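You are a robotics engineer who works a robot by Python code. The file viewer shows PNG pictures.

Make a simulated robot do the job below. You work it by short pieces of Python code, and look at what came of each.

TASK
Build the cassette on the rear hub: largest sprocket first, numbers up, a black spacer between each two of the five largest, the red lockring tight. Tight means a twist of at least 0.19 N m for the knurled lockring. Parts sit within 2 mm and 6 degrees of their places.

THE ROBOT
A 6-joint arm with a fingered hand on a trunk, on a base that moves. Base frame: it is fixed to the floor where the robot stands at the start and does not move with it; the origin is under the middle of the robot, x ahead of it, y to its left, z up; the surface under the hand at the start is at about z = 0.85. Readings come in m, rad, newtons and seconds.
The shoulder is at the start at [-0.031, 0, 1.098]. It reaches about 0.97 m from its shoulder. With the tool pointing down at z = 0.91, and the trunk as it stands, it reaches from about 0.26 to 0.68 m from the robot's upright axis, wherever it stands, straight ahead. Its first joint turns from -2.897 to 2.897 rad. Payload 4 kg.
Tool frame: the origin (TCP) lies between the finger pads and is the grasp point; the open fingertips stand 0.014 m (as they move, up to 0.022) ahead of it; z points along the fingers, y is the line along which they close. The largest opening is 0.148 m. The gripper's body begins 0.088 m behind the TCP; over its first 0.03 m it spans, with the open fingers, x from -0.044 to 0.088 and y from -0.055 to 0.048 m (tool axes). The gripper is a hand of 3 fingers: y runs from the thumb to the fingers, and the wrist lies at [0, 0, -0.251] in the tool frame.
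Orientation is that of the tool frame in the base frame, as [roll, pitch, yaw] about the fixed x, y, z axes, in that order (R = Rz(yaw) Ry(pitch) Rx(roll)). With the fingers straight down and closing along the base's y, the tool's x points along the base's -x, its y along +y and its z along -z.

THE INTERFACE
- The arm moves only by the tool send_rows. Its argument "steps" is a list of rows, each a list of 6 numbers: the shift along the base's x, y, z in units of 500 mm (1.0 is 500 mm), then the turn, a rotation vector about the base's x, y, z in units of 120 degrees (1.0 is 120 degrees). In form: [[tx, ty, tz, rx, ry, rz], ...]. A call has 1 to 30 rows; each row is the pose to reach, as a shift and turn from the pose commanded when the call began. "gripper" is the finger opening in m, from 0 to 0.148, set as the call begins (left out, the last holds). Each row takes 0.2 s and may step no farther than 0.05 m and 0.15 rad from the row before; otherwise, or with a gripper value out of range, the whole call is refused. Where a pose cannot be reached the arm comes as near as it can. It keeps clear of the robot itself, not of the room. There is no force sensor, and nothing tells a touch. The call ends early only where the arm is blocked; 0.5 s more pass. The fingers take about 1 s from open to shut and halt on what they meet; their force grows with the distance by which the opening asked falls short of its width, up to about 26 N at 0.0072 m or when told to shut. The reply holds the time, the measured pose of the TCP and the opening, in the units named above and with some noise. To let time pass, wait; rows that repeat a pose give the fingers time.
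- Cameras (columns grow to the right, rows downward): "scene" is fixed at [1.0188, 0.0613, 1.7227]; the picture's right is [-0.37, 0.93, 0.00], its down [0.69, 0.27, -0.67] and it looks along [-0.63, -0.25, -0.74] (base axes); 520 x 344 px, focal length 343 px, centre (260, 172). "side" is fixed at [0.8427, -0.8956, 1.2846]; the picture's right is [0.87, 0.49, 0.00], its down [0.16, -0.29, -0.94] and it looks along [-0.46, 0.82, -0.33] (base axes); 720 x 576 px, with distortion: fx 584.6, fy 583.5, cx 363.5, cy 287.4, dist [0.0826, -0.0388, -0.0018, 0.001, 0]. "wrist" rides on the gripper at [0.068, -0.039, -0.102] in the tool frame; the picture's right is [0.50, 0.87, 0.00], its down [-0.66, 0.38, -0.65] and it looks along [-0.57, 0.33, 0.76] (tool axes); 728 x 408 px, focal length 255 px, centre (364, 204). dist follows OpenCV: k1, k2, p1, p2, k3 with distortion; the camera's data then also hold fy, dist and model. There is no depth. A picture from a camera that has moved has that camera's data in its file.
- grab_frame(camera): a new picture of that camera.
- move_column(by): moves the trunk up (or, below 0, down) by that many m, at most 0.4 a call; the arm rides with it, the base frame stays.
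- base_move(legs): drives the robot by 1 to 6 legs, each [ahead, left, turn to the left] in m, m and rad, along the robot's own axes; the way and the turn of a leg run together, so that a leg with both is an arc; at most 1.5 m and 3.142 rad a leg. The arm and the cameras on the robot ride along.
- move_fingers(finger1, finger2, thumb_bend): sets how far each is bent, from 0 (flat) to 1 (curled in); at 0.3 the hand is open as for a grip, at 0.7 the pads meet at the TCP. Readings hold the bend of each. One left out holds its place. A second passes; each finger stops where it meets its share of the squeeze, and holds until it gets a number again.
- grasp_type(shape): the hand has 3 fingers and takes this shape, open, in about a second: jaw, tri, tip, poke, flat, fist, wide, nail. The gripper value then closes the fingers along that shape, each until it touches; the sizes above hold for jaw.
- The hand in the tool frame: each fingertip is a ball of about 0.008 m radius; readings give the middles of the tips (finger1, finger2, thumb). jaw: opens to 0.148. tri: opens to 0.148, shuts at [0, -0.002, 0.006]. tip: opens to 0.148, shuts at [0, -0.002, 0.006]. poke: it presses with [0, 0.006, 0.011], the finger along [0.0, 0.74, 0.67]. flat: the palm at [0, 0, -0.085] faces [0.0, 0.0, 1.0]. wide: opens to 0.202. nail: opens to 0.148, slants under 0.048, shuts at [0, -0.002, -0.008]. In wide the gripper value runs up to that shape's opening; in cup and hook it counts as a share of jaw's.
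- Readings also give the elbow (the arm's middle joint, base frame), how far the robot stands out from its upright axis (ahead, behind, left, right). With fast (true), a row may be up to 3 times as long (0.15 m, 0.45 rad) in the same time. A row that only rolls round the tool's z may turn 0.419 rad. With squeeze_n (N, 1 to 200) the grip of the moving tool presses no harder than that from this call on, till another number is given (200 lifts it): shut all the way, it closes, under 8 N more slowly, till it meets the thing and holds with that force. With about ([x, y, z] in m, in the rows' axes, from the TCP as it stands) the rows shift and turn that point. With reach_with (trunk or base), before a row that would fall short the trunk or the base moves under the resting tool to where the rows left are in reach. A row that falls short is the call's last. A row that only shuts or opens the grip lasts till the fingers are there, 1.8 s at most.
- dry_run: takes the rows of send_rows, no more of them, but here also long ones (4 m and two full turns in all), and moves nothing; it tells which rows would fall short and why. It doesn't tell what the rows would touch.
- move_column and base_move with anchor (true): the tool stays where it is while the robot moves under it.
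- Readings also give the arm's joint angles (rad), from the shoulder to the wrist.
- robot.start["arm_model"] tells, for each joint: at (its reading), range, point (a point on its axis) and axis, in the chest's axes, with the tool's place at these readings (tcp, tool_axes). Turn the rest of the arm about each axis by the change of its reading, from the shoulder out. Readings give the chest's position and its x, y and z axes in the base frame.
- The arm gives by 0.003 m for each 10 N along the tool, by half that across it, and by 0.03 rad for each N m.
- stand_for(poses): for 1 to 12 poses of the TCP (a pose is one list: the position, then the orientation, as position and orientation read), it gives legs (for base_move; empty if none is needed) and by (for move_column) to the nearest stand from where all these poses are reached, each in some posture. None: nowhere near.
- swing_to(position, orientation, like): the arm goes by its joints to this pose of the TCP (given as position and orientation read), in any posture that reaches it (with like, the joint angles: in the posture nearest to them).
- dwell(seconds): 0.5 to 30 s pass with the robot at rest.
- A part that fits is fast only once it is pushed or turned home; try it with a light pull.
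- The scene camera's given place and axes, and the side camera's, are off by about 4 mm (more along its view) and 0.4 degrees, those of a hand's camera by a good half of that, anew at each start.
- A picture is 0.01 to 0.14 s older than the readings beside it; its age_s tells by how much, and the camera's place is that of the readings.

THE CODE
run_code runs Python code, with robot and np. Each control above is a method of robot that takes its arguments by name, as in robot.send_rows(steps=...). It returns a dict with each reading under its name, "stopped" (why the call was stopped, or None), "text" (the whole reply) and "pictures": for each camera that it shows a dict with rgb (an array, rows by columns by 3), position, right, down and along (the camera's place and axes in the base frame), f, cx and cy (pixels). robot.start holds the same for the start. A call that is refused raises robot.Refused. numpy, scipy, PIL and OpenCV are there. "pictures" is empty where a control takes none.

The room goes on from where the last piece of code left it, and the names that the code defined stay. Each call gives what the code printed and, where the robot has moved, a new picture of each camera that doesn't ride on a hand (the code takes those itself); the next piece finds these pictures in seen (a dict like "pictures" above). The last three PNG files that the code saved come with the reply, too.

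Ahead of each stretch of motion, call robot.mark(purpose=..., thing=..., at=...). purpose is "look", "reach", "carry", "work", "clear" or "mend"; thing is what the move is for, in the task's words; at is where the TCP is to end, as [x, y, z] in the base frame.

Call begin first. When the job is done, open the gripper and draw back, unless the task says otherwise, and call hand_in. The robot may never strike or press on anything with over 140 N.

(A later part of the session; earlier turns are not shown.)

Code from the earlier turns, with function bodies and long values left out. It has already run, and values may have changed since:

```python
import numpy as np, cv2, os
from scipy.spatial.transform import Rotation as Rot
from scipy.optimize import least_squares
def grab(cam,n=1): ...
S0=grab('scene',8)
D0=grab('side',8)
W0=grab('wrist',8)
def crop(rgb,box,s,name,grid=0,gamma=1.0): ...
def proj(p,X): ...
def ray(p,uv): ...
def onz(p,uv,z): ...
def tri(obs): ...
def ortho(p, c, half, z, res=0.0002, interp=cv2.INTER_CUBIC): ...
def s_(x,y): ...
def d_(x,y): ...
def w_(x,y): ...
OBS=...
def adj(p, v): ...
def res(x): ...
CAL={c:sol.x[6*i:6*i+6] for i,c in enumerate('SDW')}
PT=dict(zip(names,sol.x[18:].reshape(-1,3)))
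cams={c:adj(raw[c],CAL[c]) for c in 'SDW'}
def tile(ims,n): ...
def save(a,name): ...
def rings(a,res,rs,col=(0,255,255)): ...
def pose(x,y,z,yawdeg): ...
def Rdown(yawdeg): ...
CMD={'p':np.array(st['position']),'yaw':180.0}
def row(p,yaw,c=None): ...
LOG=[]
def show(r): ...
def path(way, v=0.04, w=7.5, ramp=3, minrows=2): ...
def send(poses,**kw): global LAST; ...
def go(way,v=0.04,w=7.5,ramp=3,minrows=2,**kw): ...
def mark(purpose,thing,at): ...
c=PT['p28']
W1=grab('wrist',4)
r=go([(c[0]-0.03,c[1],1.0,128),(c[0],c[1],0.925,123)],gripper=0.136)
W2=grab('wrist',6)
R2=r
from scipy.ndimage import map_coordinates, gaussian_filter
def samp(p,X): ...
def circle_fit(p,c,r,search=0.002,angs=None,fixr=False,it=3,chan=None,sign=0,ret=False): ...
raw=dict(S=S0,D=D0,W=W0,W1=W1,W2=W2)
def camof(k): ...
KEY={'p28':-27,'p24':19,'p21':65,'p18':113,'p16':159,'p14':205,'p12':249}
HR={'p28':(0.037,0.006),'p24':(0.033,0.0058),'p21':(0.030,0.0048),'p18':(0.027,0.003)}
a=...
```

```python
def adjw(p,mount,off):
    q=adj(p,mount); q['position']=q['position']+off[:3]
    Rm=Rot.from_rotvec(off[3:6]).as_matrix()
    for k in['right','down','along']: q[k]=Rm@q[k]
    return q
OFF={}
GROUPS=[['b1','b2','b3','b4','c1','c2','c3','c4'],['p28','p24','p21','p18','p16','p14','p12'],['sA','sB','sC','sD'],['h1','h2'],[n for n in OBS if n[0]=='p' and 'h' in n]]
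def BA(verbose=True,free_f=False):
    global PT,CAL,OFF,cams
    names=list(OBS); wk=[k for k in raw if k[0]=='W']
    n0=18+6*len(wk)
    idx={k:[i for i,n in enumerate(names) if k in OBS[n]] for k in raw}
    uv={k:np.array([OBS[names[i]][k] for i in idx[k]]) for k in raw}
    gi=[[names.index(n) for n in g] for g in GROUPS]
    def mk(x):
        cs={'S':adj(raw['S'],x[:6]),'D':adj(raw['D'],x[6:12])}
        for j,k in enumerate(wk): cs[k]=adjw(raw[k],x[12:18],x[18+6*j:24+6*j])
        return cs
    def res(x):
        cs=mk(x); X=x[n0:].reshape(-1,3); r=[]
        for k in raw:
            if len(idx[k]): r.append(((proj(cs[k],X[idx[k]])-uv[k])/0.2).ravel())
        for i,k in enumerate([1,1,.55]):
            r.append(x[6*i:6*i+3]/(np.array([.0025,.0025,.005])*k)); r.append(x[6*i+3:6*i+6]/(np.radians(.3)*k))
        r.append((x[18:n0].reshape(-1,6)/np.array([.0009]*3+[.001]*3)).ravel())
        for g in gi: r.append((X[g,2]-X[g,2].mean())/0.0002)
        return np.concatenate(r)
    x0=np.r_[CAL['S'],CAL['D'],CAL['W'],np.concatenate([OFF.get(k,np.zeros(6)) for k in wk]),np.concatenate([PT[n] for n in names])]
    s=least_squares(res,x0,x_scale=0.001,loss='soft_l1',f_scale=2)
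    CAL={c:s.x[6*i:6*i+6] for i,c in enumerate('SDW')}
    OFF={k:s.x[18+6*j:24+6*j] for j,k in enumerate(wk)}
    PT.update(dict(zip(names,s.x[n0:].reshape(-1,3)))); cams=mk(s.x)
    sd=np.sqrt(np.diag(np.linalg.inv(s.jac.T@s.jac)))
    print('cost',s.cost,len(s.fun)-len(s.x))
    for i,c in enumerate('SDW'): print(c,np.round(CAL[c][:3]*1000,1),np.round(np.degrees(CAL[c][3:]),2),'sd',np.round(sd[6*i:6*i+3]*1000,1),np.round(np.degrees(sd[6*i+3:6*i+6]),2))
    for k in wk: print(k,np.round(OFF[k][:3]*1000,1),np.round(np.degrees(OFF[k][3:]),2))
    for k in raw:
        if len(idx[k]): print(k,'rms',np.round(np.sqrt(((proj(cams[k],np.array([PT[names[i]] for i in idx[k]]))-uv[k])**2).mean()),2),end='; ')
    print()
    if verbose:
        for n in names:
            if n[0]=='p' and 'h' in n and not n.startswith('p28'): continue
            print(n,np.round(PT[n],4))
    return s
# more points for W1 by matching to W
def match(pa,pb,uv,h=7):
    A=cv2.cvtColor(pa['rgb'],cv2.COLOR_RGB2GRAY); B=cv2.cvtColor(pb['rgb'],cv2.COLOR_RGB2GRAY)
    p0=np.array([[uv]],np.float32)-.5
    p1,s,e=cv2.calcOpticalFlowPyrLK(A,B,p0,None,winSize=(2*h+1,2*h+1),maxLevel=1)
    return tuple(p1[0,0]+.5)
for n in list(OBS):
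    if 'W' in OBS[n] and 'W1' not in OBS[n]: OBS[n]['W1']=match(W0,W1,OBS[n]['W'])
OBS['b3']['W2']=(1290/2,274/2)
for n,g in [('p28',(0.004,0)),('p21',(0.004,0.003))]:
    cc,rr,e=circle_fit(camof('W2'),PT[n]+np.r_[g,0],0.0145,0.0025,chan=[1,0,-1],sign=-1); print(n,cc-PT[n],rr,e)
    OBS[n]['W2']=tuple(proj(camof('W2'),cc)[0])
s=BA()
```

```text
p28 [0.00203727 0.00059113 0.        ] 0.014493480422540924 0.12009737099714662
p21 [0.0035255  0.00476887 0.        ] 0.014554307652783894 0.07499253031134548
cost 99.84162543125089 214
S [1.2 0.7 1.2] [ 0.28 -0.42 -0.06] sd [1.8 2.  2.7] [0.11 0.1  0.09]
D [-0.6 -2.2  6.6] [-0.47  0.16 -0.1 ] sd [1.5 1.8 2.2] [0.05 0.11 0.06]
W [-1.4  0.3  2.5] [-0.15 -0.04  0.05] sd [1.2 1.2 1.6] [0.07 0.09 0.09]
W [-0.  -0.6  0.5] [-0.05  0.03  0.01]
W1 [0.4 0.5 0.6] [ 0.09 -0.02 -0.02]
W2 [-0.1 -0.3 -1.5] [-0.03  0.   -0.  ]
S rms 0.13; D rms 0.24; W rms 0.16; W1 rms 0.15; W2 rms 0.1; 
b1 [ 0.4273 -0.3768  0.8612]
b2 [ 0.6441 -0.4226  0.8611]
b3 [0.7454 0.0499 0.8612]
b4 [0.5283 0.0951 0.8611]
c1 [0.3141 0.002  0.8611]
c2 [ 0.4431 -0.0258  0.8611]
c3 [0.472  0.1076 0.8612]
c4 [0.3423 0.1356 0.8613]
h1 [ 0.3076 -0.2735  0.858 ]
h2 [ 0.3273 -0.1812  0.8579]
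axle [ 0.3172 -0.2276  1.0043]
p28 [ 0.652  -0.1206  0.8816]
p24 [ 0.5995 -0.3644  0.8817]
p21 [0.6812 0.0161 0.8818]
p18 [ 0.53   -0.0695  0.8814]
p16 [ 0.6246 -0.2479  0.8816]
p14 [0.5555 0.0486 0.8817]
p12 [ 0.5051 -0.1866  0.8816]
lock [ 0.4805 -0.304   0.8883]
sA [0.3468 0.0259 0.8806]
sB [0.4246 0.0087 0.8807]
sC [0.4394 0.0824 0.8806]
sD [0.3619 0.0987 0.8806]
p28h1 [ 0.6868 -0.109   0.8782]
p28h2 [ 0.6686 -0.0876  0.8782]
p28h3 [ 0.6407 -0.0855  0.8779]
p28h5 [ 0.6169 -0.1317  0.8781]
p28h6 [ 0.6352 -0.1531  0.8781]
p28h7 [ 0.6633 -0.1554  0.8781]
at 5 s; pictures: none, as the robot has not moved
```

```python
def Rof(r): return Rot.from_euler('xyz',r['orientation']).as_matrix()
def tipsW(r,off=np.zeros(3)): return np.array(r['position'])+off+np.array(r['fingertips'])@Rof(r).T
def ballpts(p,c,rad):
    d=c-p['position']; L=np.linalg.norm(d); d/=L
    a=np.cross(d,[0,0.1,1]); a/=np.linalg.norm(a); b=np.cross(d,a); t=np.linspace(0,2*np.pi,60)
    return c-d*rad*rad/L+rad*np.sqrt(1-(rad/L)**2)*(np.cos(t)[:,None]*a+np.sin(t)[:,None]*b)
def circ(c,r,n=90): 
    t=np.linspace(0,2*np.pi,n); return np.array(c)+r*np.stack([np.cos(t),np.sin(t),0*t],1)
def over(p,box,s,curves,name=None,gamma=0.8,grid=10):
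    a=crop(p['rgb'],box,s,None,grid,gamma)
    cols=[(0,255,255),(255,0,255),(0,255,0),(255,255,0),(255,80,80)]
    for i,cv in enumerate(curves):
        uv=(proj(p,cv)-box[:2])*s-.5
        cv2.polylines(a,[np.round(uv*16).astype(np.int32)],False,cols[i%5],1,cv2.LINE_AA,4)
    if name: save(a,name)
    return a
D2=grab('side',6); S2=grab('scene',6)
T=tipsW(R2,OFF['W2'][:3]); print(T)
p=adj(D2,CAL['D']); over(p,(430,295,580,400),9,[ballpts(p,t,0.008) for t in T],'a.png',0.7)
p=cams['W2']; over(p,(130,60,620,320),3,[ballpts(p,t,0.008) for t in T],'b.png',0.6)
p=adj(S2,CAL['S']); over(p,(205,235,300,310),12,[ballpts(p,t,0.008) for t in T],'c.png',0.7)
```

```text
[[ 0.64942098 -0.04396963  0.91813462]
 [ 0.72200939 -0.15409901  0.91650308]
 [ 0.59035743 -0.16132487  0.9173013 ]]
at 5 s; pictures: a.png, b.png, c.png
```

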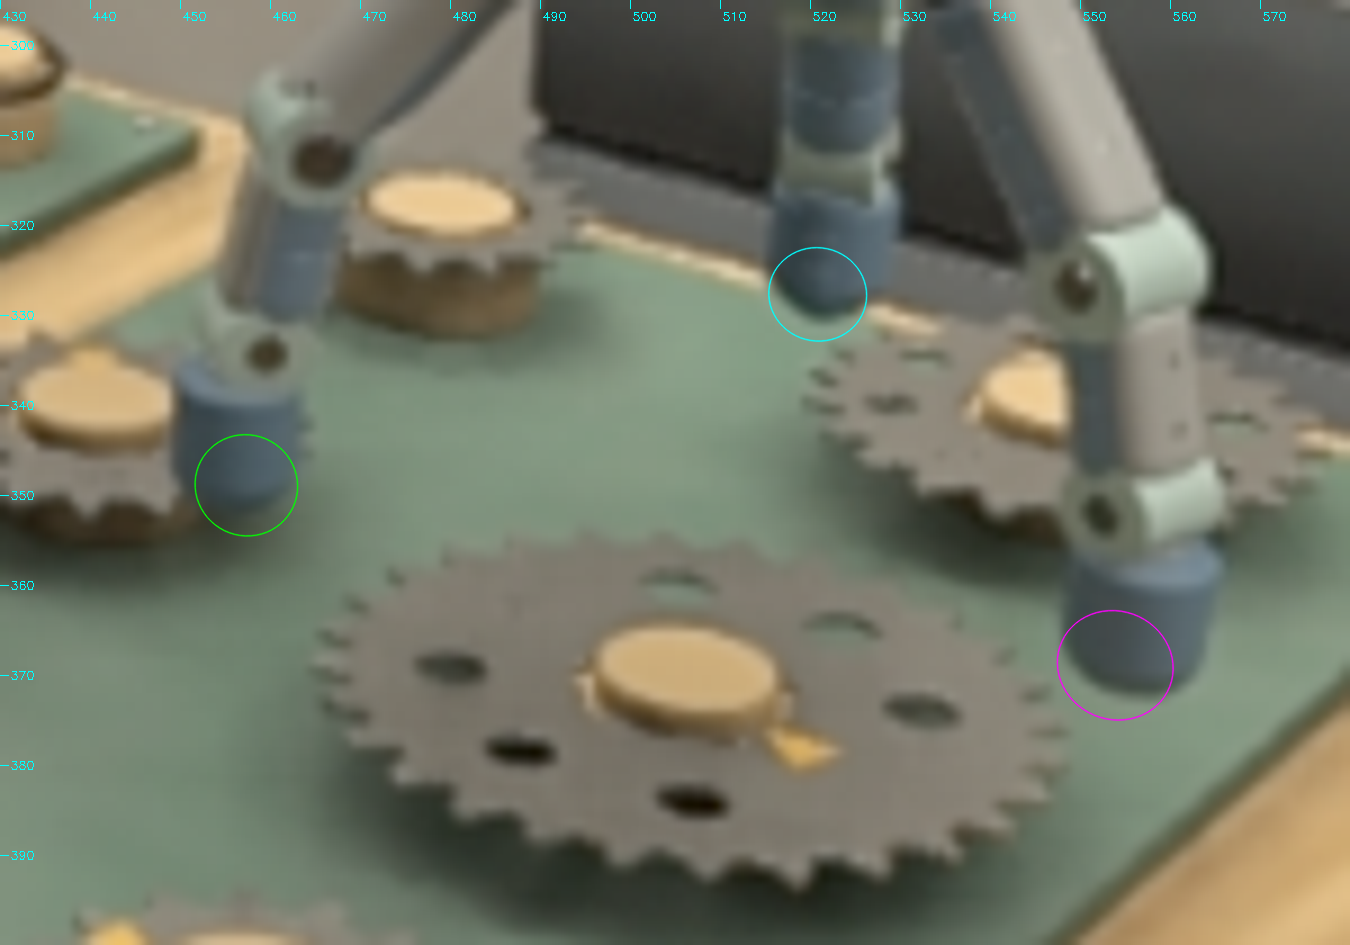

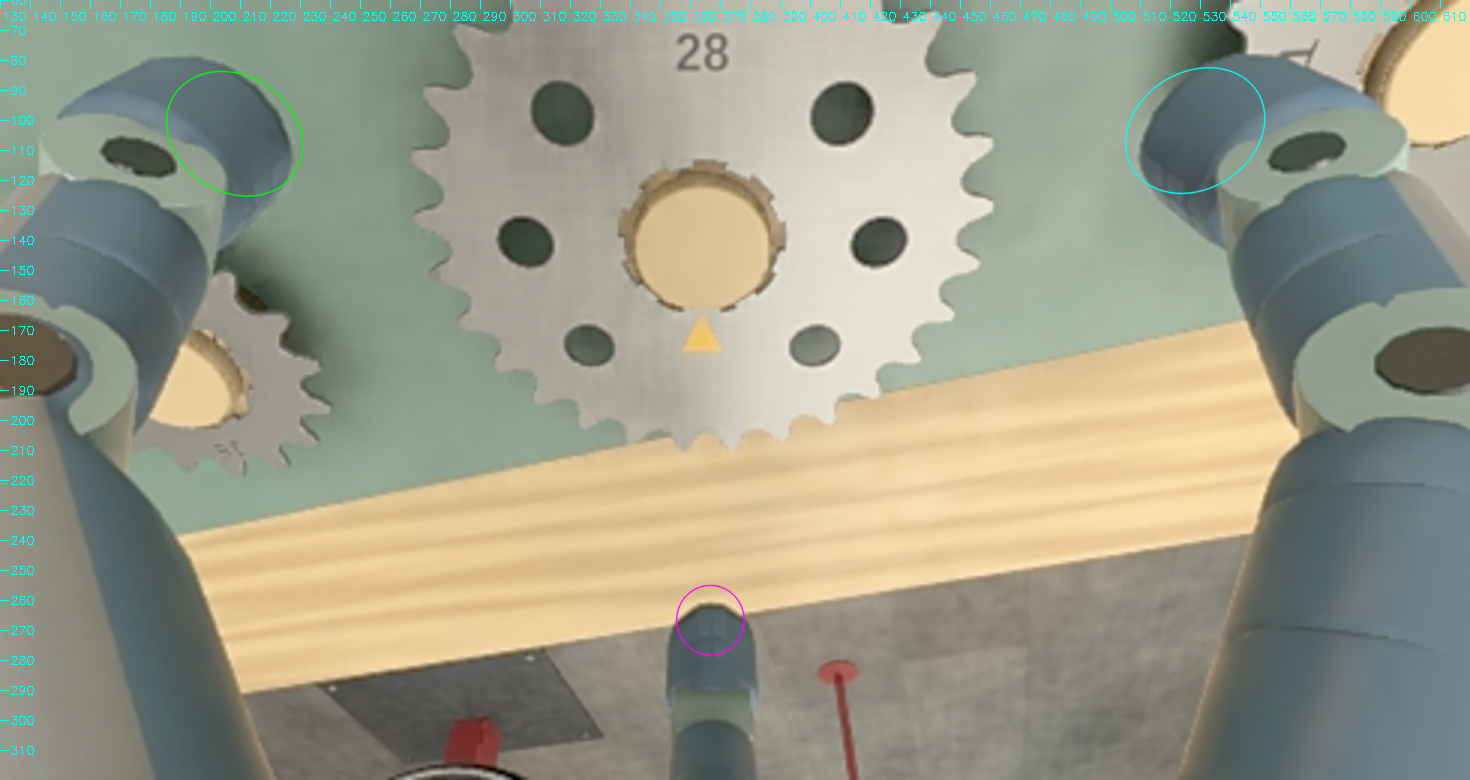

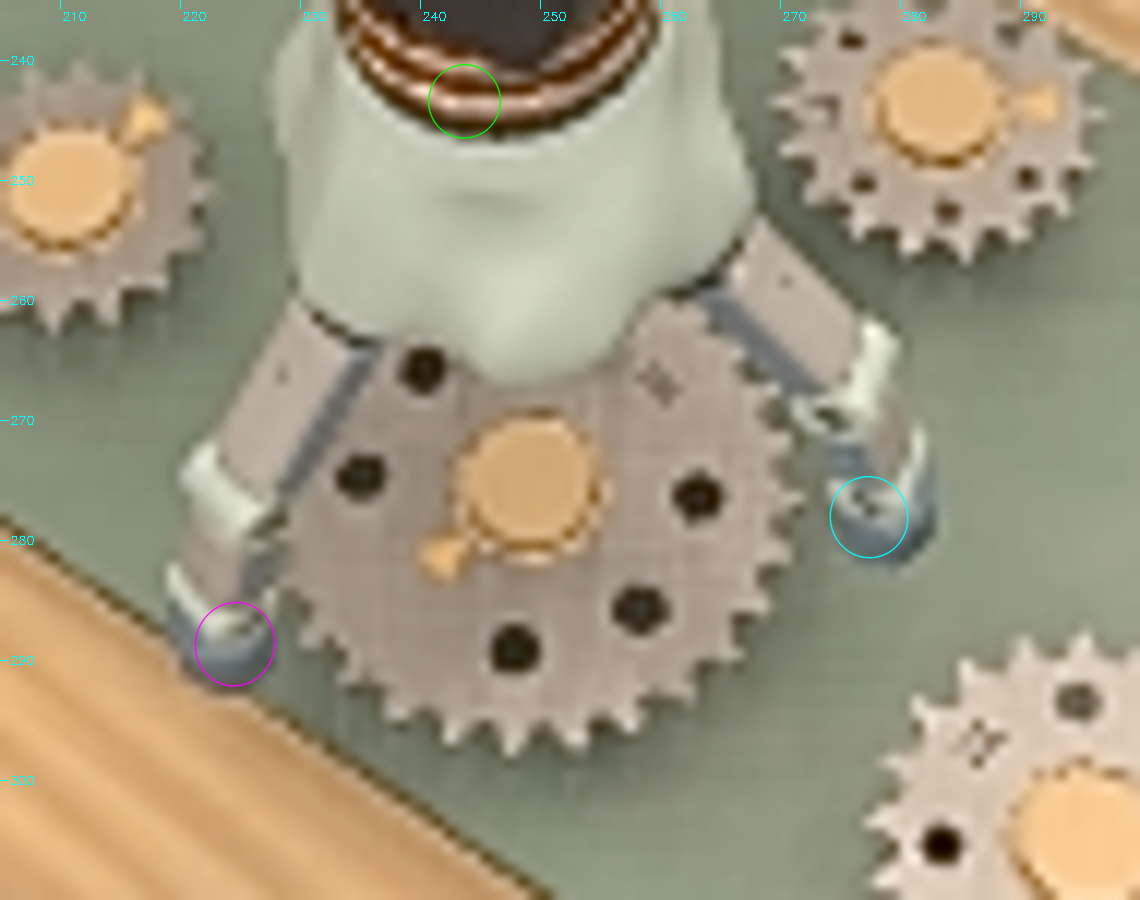

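```python
tcp=np.array(R2['position'])+OFF['W2'][:3]
BIAS=tcp-CMD['p']; print(BIAS)
tgt=np.array([0.6519,-0.1204,0.879])-BIAS
r=go([(*tgt,123)],v=0.015,ramp=2)
W3=grab('wrist',6); R3=r; D3=grab('side',4)
T=tipsW(r)
p=adj(D3,CAL['D']); over(p,(430,315,580,420),9,[ballpts(p,t,0.008) for t in T],'a.png',0.7)
p=adj(W3,CAL['W']); over(p,(130,60,620,320),3,[ballpts(p,t,0.008) for t in T]+[circ(PT[f'p28h{k}'],0.006) for k in [1,2,3,5,6,7]],'b.png',0.8)
```

```text
[ 0.00251902  0.00020762 -0.00155376]
cmd [ 0.6494 -0.1206  0.8806] 123.0
{'t': 6.0, 'position': [0.6502, -0.1211, 0.882], 'orientation': [3.141, -0.001, 2.149], 'width': 0.1349, 'bend': [0.33, 0.33, 0.34], 'fingertips': [[0.0661, 0.0376, 0.0054], [-0.0658, 0.0382, 0.0069], [0.0001, -0.076, 0.0061]], 'stopped': None} q [ 0.18  1.05  0.    0.94  0.02  1.05 -0.77] base [-0.0027, 0.0023, -0.004] chest [-0.0443, 0.0002, 1.1555]
at 6 s; pictures: scene, side, a.png, b.png
```

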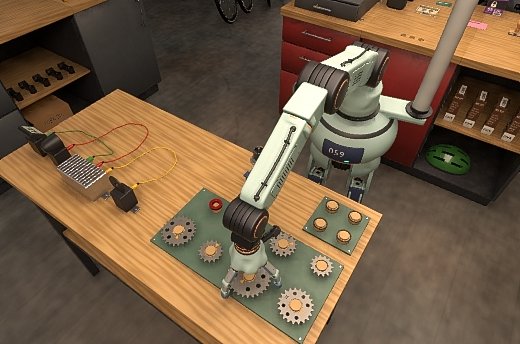

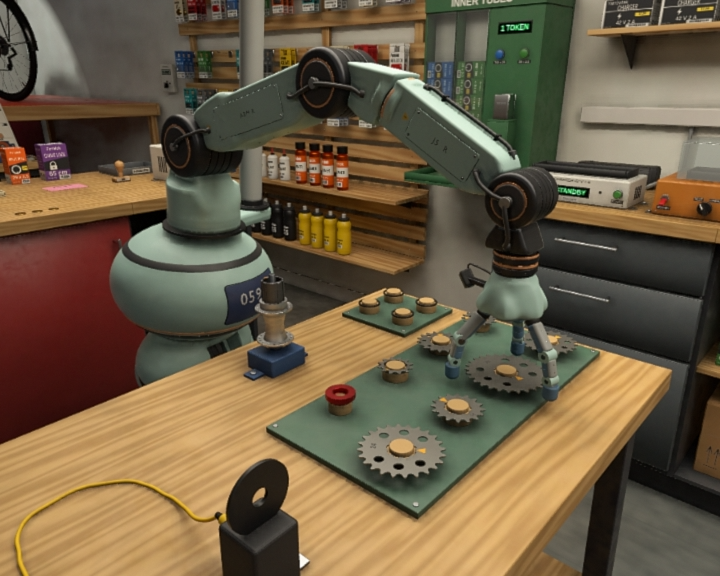

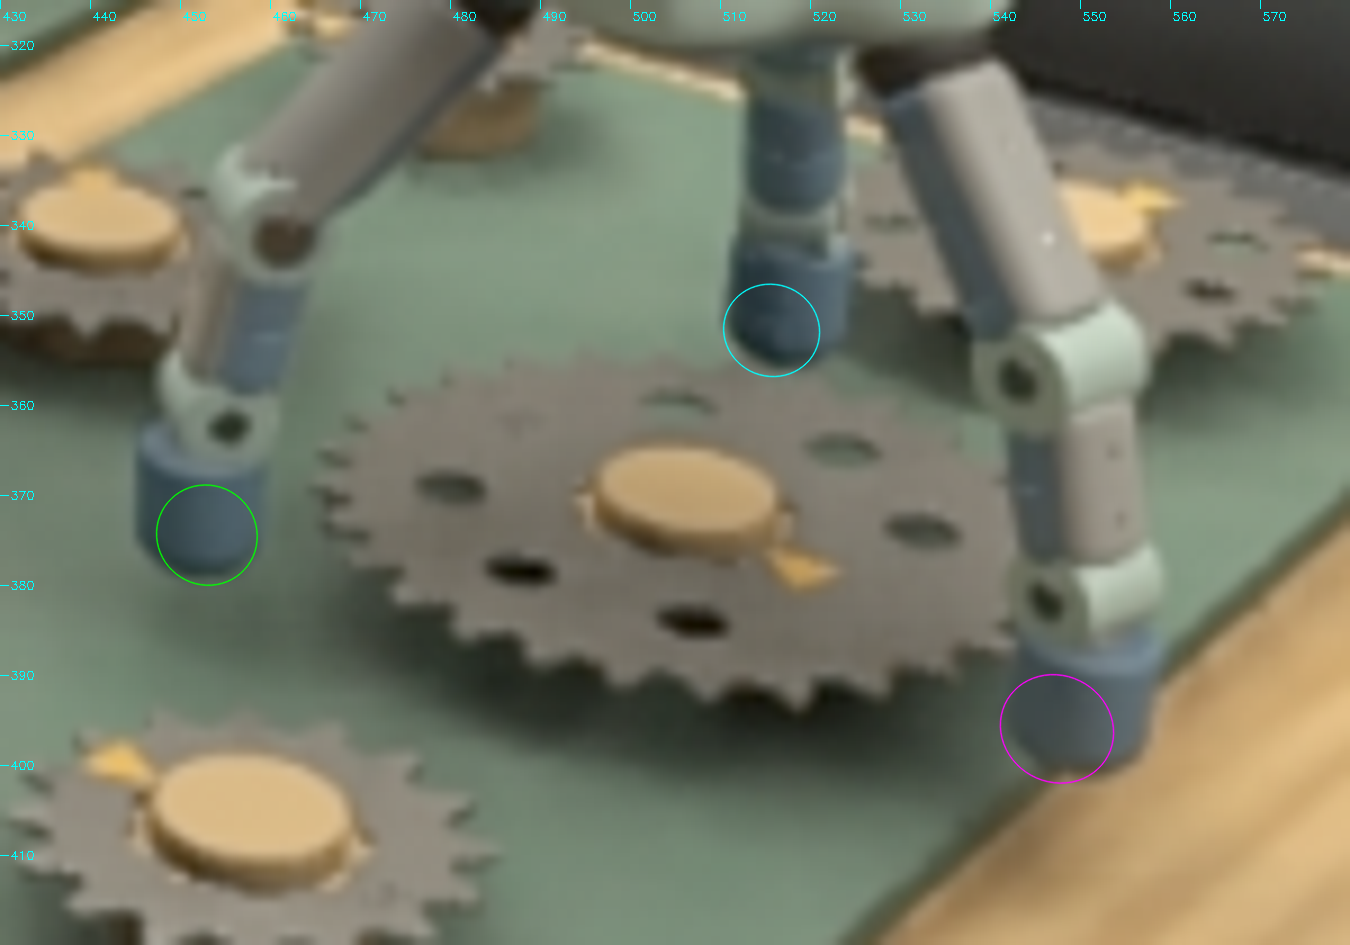

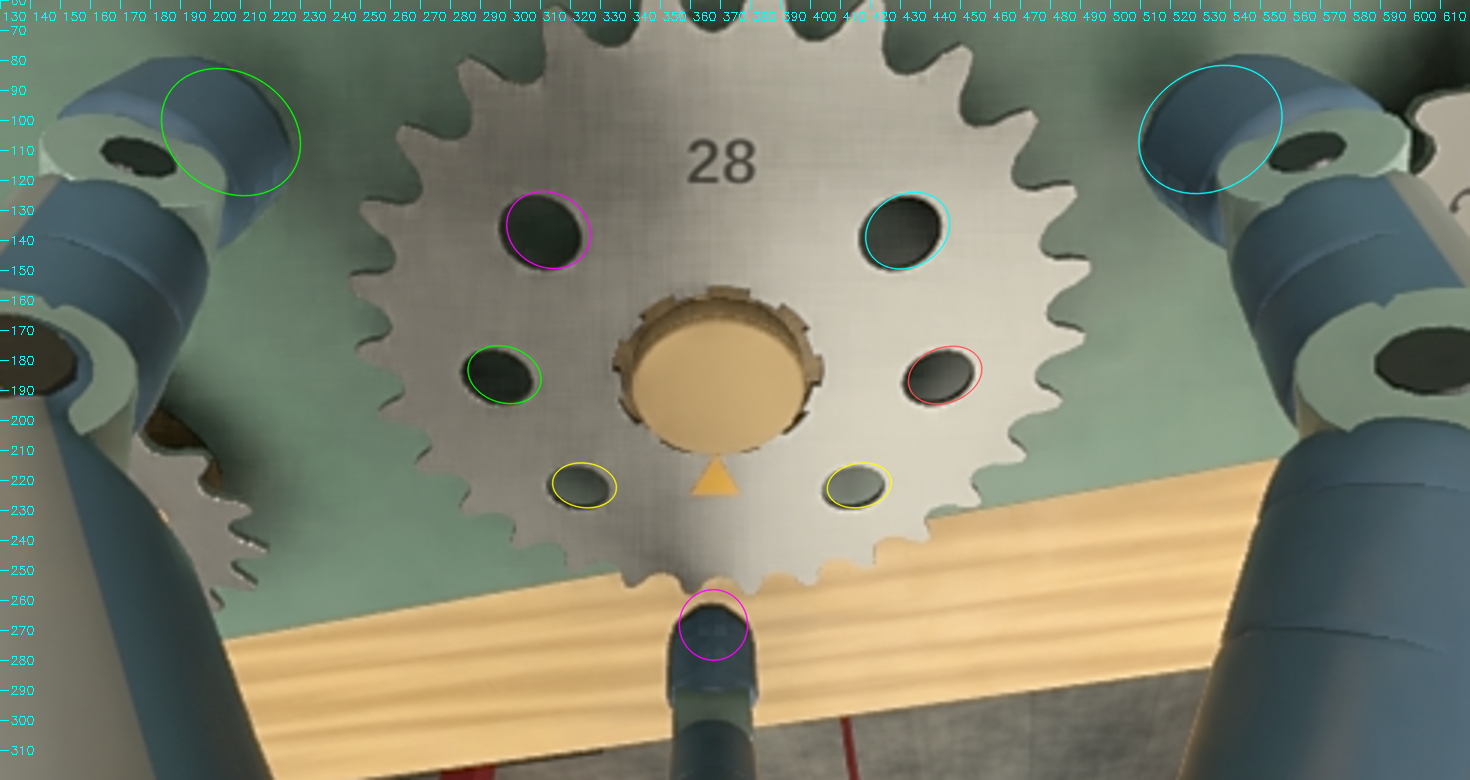

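```python
raw['W3']=W3
for k in [1,2,3,5,6,7]:
    n=f'p28h{k}'; cc,rr,e=circle_fit(camof('W3'),PT[n],0.006,0.002); OBS[n]['W3']=tuple(proj(camof('W3'),cc)[0]); print(np.round((cc-PT[n])*1000,2),rr,e)
cc,rr,e=circle_fit(camof('W3'),PT['p28'],0.0142,0.002,chan=[1,0,-1],sign=-1); OBS['p28']['W3']=tuple(proj(camof('W3'),cc)[0]); print(rr,e)
s=BA()
ctr=np.mean([PT[f'p28h{k}'] for k in [1,2,3,5,6,7]],0)
tcp=np.array(R3['position'])+OFF['W3'][:3]
print(ctr,tcp,(ctr-tcp)@Rof(R3),tcp-CMD['p'])
print([np.linalg.norm(PT[f'p28h{k}']-ctr) for k in [1,2,3,5,6,7]])
a=ortho(cams['W3'],ctr,0.025,ctr[2],0.00005); save(rings(a,0.00005,[0.016,0.0175]),'b.png')
```

```text
[ 0.12 -1.25  0.  ] 0.005949349481861156 0.05700569886765228
[ 0.04 -1.15  0.  ] 0.0058952790272764725 0.043985102734709056
[-0.07 -1.09  0.  ] 0.005945560660014492 0.03630997210380153
[-0.19 -1.34  0.  ] 0.005926359590720258 0.05843362249677861
[-0.09 -1.44  0.  ] 0.0058649301751555905 0.061833873700518044
[-0.01 -1.41  0.  ] 0.0059391900397980976 0.07252172583191614
0.014008248903643094 0.11289222817948905
cost 101.37222318565202 228
S [1.1 0.5 1.8] [ 0.3  -0.43 -0.06] sd [1.8 1.9 2.4] [0.11 0.1  0.09]
D [-1.  -2.5  6.9] [-0.47  0.16 -0.1 ] sd [1.5 1.7 1.8] [0.05 0.11 0.06]
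W [-1.4  0.2  2.2] [-0.15 -0.05  0.05] sd [1.1 1.1 1.6] [0.07 0.09 0.09]
W [ 0.  -0.6  0.5] [-0.05  0.03  0.01]
W1 [0.4 0.4 0.6] [ 0.09 -0.02 -0.02]
W2 [-0.3 -0.7 -1.2] [-0.04  0.01 -0.01]
W3 [ 0.2  0.6 -0.2] [ 0.01 -0.    0.01]
S rms 0.13; D rms 0.24; W rms 0.16; W1 rms 0.16; W2 rms 0.08; W3 rms 0.05; 
b1 [ 0.4269 -0.377   0.8616]
b2 [ 0.6437 -0.4227  0.8616]
b3 [0.7449 0.0494 0.8616]
b4 [0.5279 0.0947 0.8615]
c1 [0.3138 0.0015 0.8615]
c2 [ 0.4428 -0.0261  0.8615]
c3 [0.4716 0.1071 0.8616]
c4 [0.342  0.1351 0.8617]
h1 [ 0.3073 -0.2738  0.8584]
h2 [ 0.327  -0.1815  0.8584]
axle [ 0.3169 -0.2279  1.0046]
p28 [ 0.6516 -0.1209  0.882 ]
p24 [ 0.5991 -0.3645  0.8821]
p21 [0.6807 0.0157 0.8822]
p18 [ 0.5296 -0.0698  0.8818]
p16 [ 0.6241 -0.2481  0.882 ]
p14 [0.5551 0.0482 0.8821]
p12 [ 0.5047 -0.1869  0.882 ]
lock [ 0.4801 -0.3042  0.8887]
sA [0.3465 0.0255 0.881 ]
sB [0.4243 0.0083 0.8811]
sC [0.4391 0.0819 0.881 ]
sD [0.3616 0.0982 0.881 ]
p28h1 [ 0.6863 -0.1094  0.8786]
p28h2 [ 0.6681 -0.088   0.8787]
p28h3 [ 0.6403 -0.0859  0.8783]
p28h5 [ 0.6165 -0.1321  0.8785]
p28h6 [ 0.6347 -0.1534  0.8785]
p28h7 [ 0.6628 -0.1557  0.8785]
[ 0.6514588  -0.12075073  0.87851402] [ 0.65035881 -0.12049764  0.88179976] [-0.0008164   0.00078092  0.00328539] [0.00097783 0.00010998 0.00124599]
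[np.float64(0.03668573568265921), np.float64(0.036730556214013436), np.float64(0.03662327662871911), np.float64(0.036768920963950305), np.float64(0.03671284093161225), np.float64(0.0367335011418975)]
at 6 s; pictures: b.png
```

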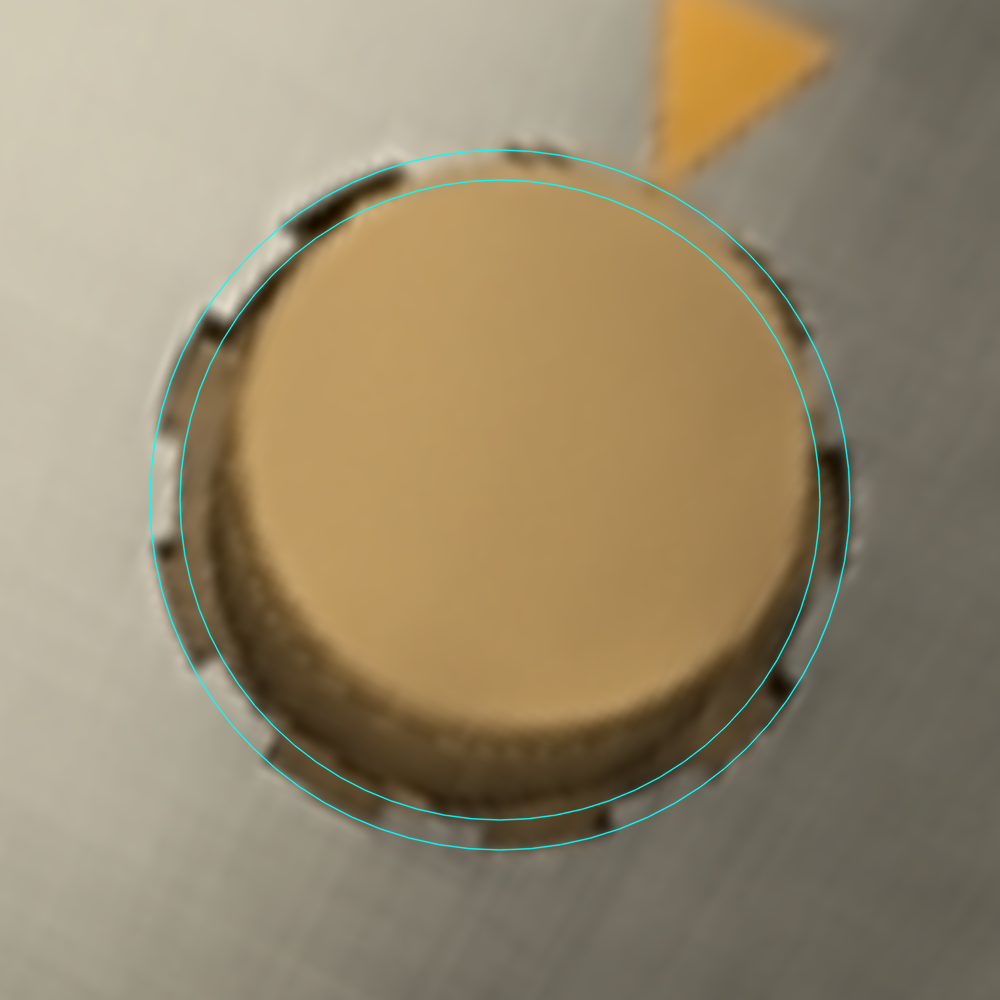

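```python
def grip(w,**kw):
    global LAST
    r=robot.send_rows(steps=[[0,0,0,0,0,0]],gripper=w,**kw); LAST=r; LOG.append((dict(CMD),{k:v for k,v in r.items() if k!='pictures'})); show(r); return r
def here(dx=0,dy=0,dz=0,dyaw=0): return (CMD['p'][0]+dx,CMD['p'][1]+dy,CMD['p'][2]+dz,CMD['yaw']+dyaw)
r=go([here(0.0008,0,-0.0025)],minrows=1)
r=grip(0.0,squeeze_n=15)
W4=grab('wrist',4); R4=r
p=adj(W4,CAL['W']); T=tipsW(r); over(p,(130,30,620,320),3,[ballpts(p,t,0.008) for t in T]+[circ(PT[f'p28h{k}'],0.006) for k in [1,2,3,5,6,7]],'b.png',0.8)
D4=grab('side',4)
p=adj(D4,CAL['D']); over(p,(430,315,580,420),9,[ballpts(p,t,0.008) for t in T],'a.png',0.7)
```

```text
cmd [ 0.6502 -0.1206  0.8781] 123.0
{'t': 6.5, 'position': [0.6517, -0.1217, 0.8776], 'orientation': [3.141, -0.001, 2.149], 'width': 0.1349, 'bend': [0.33, 0.33, 0.34], 'fingertips': [[0.0661, 0.0376, 0.0054], [-0.0658, 0.0382, 0.0069], [0.0001, -0.076, 0.0061]], 'stopped': None} q [ 0.18  1.06  0.    0.93  0.02  1.05 -0.77] base [-0.0027, 0.0023, -0.004] chest [-0.0442, 0.0002, 1.1555]
{'t': 8.4, 'position': [0.6517, -0.1217, 0.8774], 'orientation': [3.141, 0.001, 2.149], 'width': 0.0918, 'bend': [0.46, 0.46, 0.43], 'fingertips': [[0.0452, 0.0259, 0.0052], [-0.0449, 0.026, 0.004], [-0.0006, -0.0603, 0.0056]], 'stopped': None} q [ 0.18  1.06  0.    0.93  0.02  1.05 -0.77] base [-0.0027, 0.0023, -0.004] chest [-0.0443, 0.0002, 1.1555]
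at 8 s; pictures: scene, side, b.png, a.png
```

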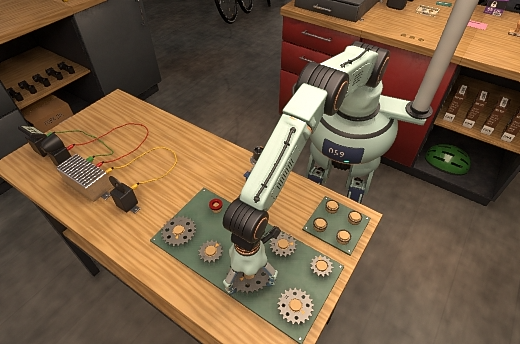

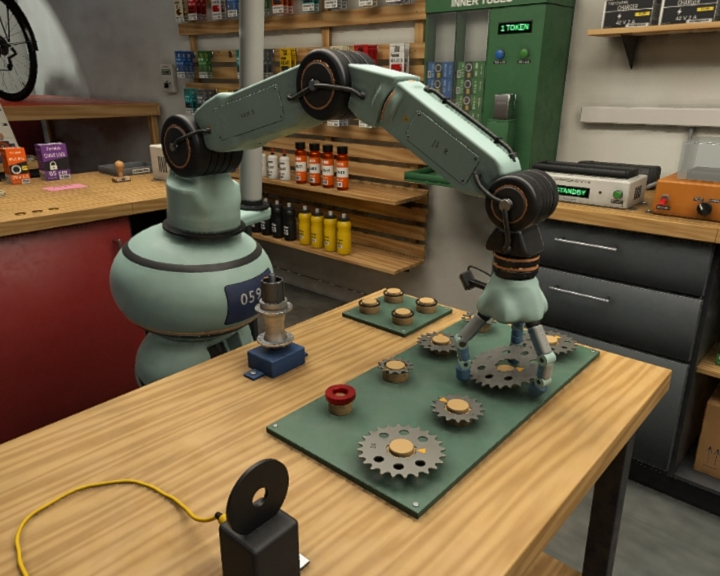

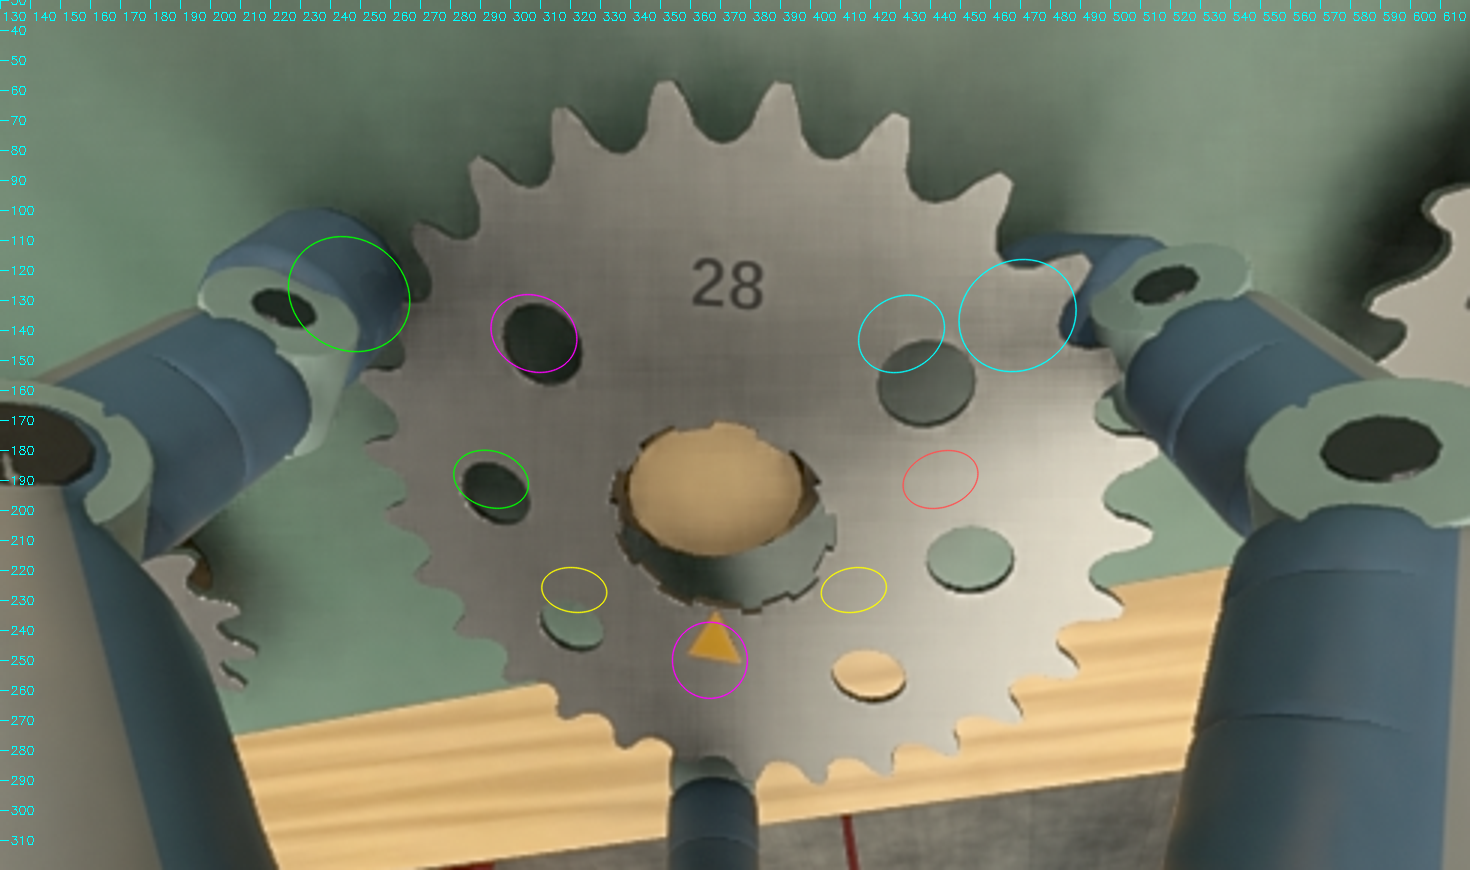

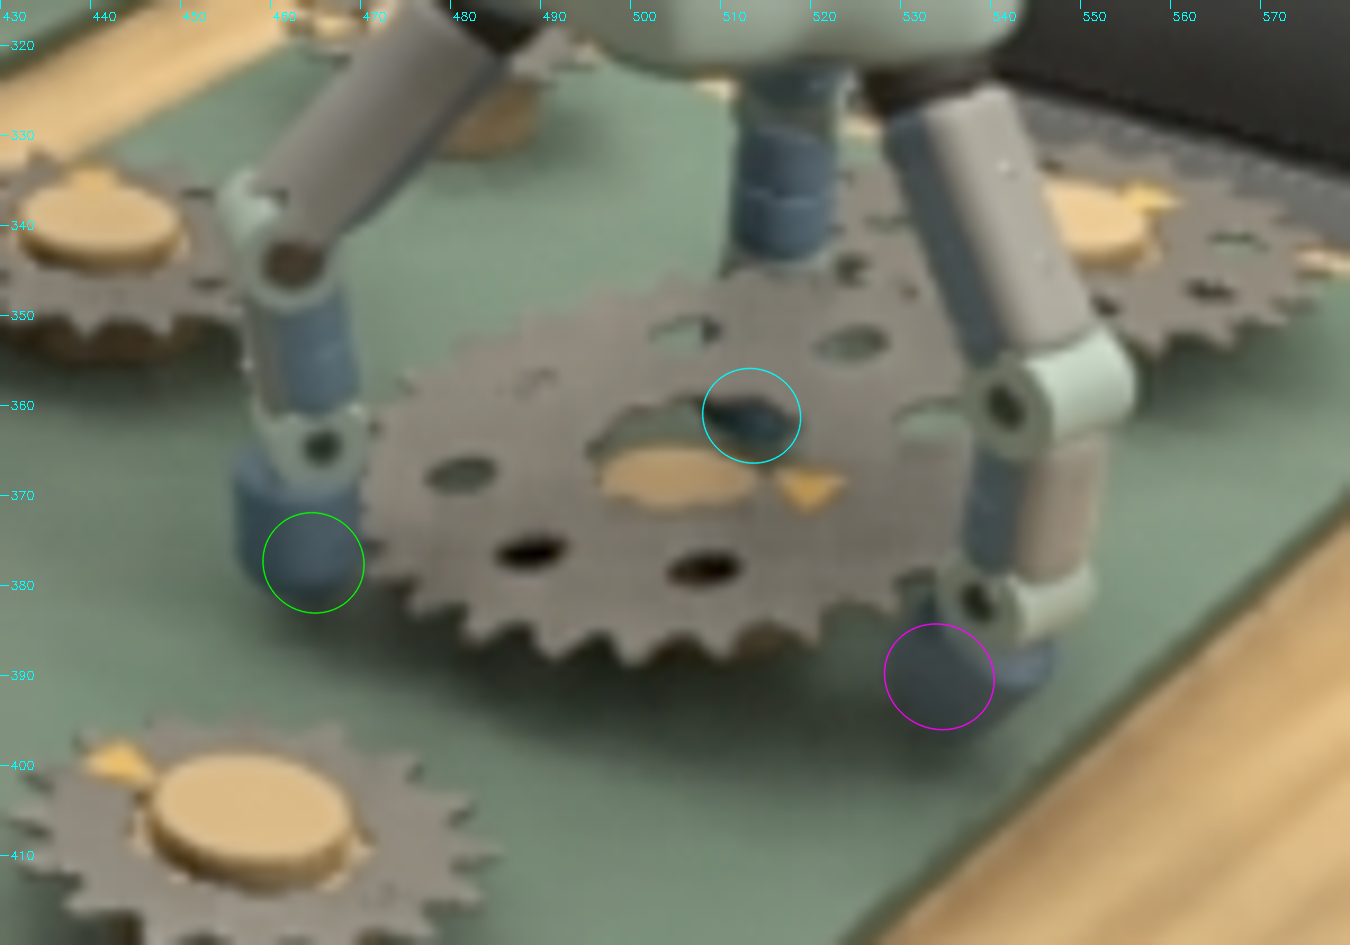

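```python
def frame_cam(p,c,Rm):
    # camera expressed in an object's frame (origin c, axes Rm)
    q=dict(p); q['position']=(p['position']-c)@Rm
    for k in['right','down','along']: q[k]=p[k]@Rm
    return q
def holes_model(rh): return np.array([[rh*np.cos(np.radians(45*k)),rh*np.sin(np.radians(45*k)),0] for k in [1,2,3,5,6,7]])
def pnp(p,M,uv,c0,R0):
    f=lambda x:(proj(p,x[:3]+M@(Rot.from_rotvec(x[3:]).as_matrix()@R0).T)-uv).ravel()
    s=least_squares(f,np.r_[c0,0,0,0],x_scale=[.001]*3+[.02]*3)
    return s.x[:3],Rot.from_rotvec(s.x[3:]).as_matrix()@R0,np.sqrt((s.fun**2).mean())
def Rz(d): return Rot.from_euler('z',d,degrees=True).as_matrix()
p=adj(W4,CAL['W'])
uv=np.array([(868,674),(970,558),(926,382),(541,344),(495,492),(572,628)])/3+[130,30]
M=holes_model(0.03671)
c4,Rm,e=pnp(p,M,uv,ctr,Rz(-27)); print(c4,Rot.from_matrix(Rm).as_euler('xyz',degrees=True),Rm[:,2],e)
for it in range(2):
    q=frame_cam(p,c4,Rm); uv=np.array([proj(q,circle_fit(q,m,0.006,0.0015)[0])[0] for m in M])
    c4,Rm,e=pnp(p,M,uv,c4,Rm); print(c4,Rot.from_matrix(Rm).as_euler('xyz',degrees=True),Rm[:,2],e)
print('tips in sprocket frame',(tipsW(R4)-c4)@Rm, np.linalg.norm(((tipsW(R4)-c4)@Rm)[:,:2],axis=1))
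pt=PT['p28'].copy()
cc,rr,e=circle_fit(p,PT['p28'],0.0141,0.002,angs=np.arange(-100,50,6),fixr=True); print('peg',cc,e)
crop(W4['rgb'],(170,80,300,200),8,'a.png',10,0.6)
crop(W4['rgb'],(440,80,570,200),8,'b.png',10,0.6)
S4=grab('scene',6); crop(S4['rgb'],(210,235,290,305),12,'c.png',10,0.7)
```

```text
[ 0.65118121 -0.12016444  0.88995154] [ 12.50587736  -7.08317584 -27.98241218] [-0.20791103 -0.13474003  0.96882306] 0.28876115681233167
[ 0.65150719 -0.12028133  0.88986996] [ 12.58538878  -6.48461581 -28.0933187 ] [-0.199845   -0.14031751  0.9697283 ] 0.18196194491310083
[ 0.65150382 -0.12027977  0.88987497] [ 12.61207581  -6.46368556 -28.07456334] [-0.19969032 -0.1409561   0.96966755] 0.17970986676774445
tips in sprocket frame [[-0.02811259  0.03906934 -0.02373659]
 [ 0.05053484 -0.00486155 -0.0217072 ]
 [-0.02953579 -0.05623146 -0.00266599]] [0.04813244 0.05076814 0.06351646]
peg [ 0.65109936 -0.12063346  0.88204325] 0.15750251255448355
at 8 s; pictures: a.png, b.png, c.png
```

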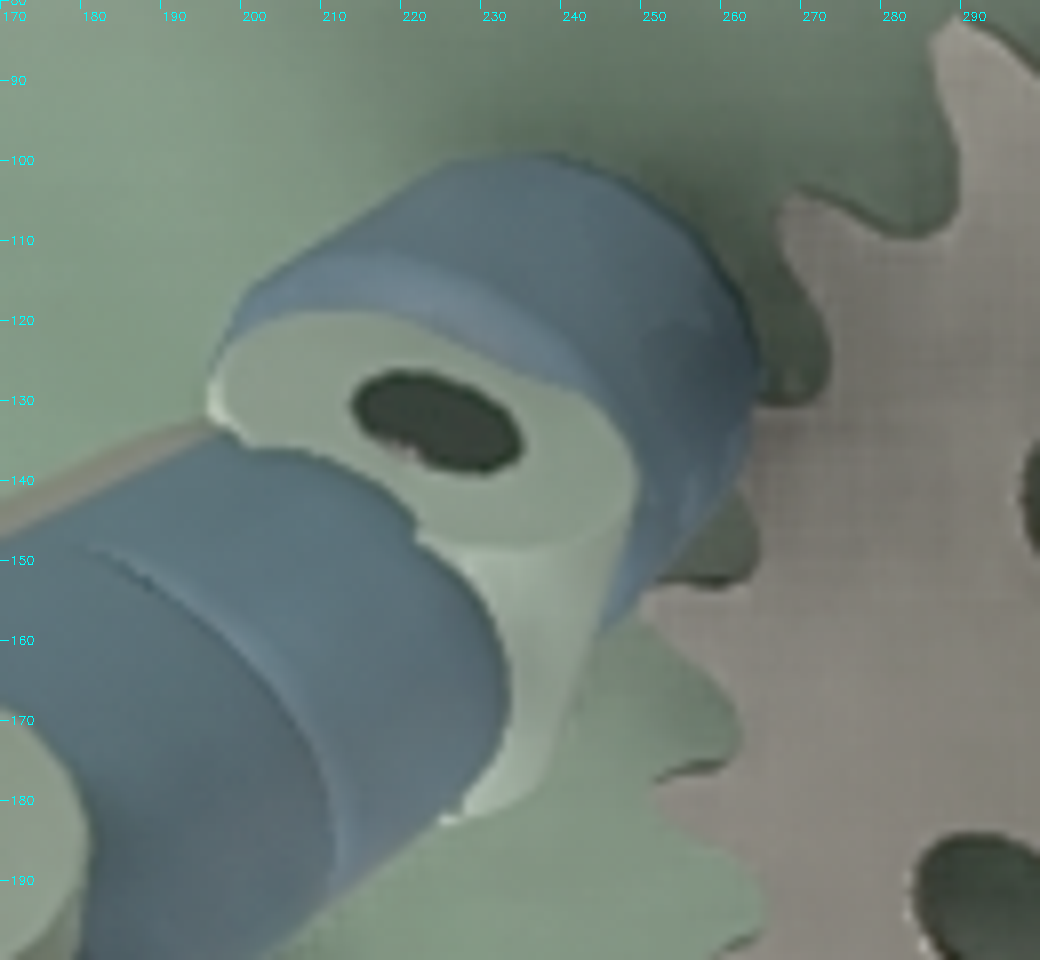

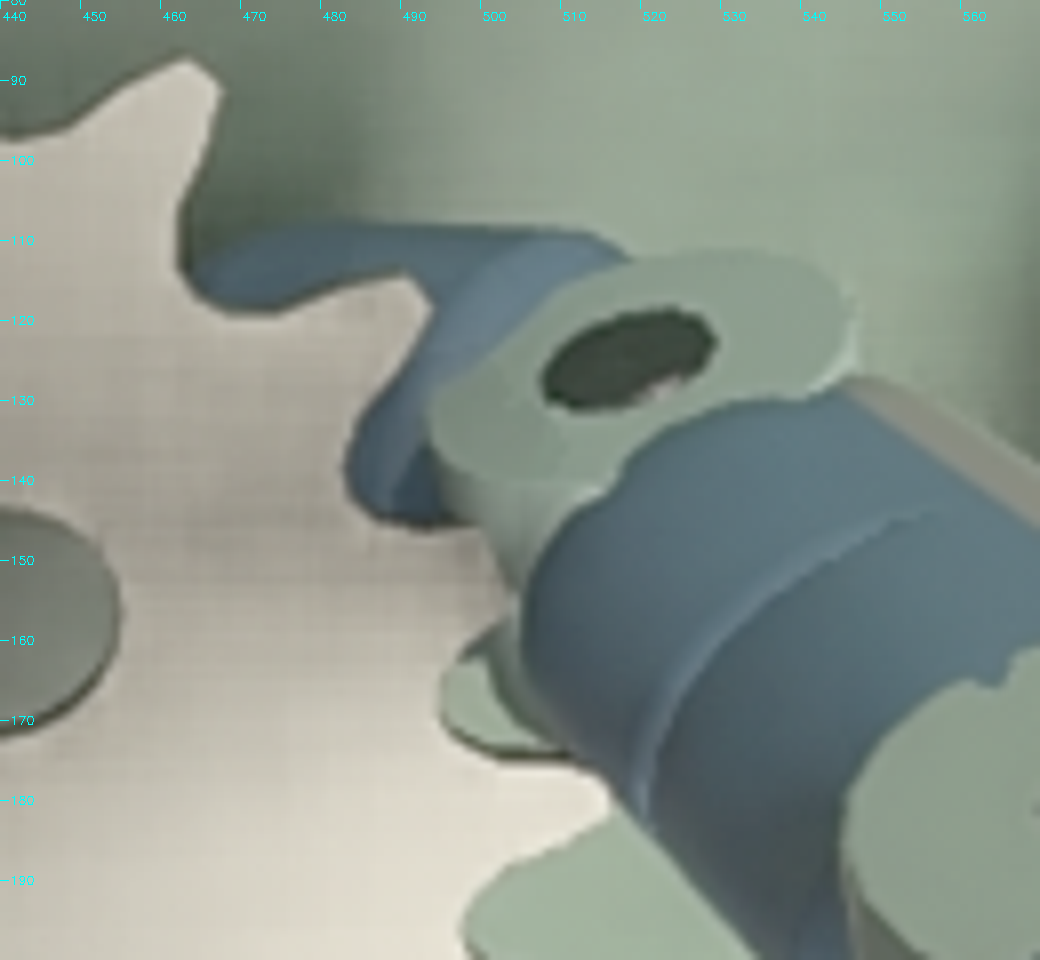

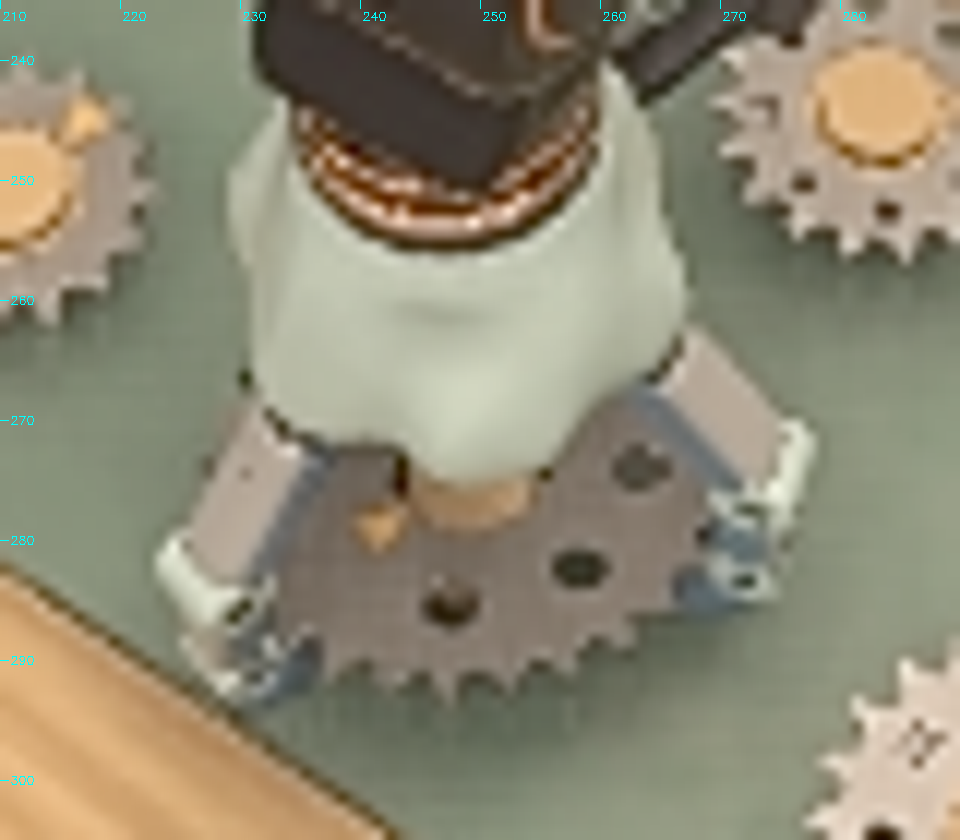

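```python
mark('mend','largest sprocket (28)',CMD['p'])
r=grip(0.120)
W5=grab('wrist',4); R5=r
p=adj(W5,CAL['W']); T=tipsW(r); over(p,(130,30,620,320),3,[ballpts(p,t,0.008) for t in T]+[circ(PT[f'p28h{k}'],0.006) for k in [1,2,3,5,6,7]],'b.png',0.8)
D5=grab('side',4)
p=adj(D5,CAL['D']); over(p,(430,315,580,420),9,[ballpts(p,t,0.008) for t in T],'a.png',0.7)
```

```text
{'t': 9.7, 'position': [0.6517, -0.1217, 0.8779], 'orientation': [3.141, 0.001, 2.149], 'width': 0.1201, 'bend': [0.37, 0.37, 0.38], 'fingertips': [[0.0591, 0.0338, 0.0061], [-0.0593, 0.0335, 0.0052], [0.0007, -0.0686, 0.0059]], 'stopped': None} q [ 0.18  1.06  0.    0.93  0.02  1.05 -0.77] base [-0.0027, 0.0023, -0.004] chest [-0.0444, 0.0002, 1.1555]
at 10 s; pictures: scene, side, b.png, a.png
```

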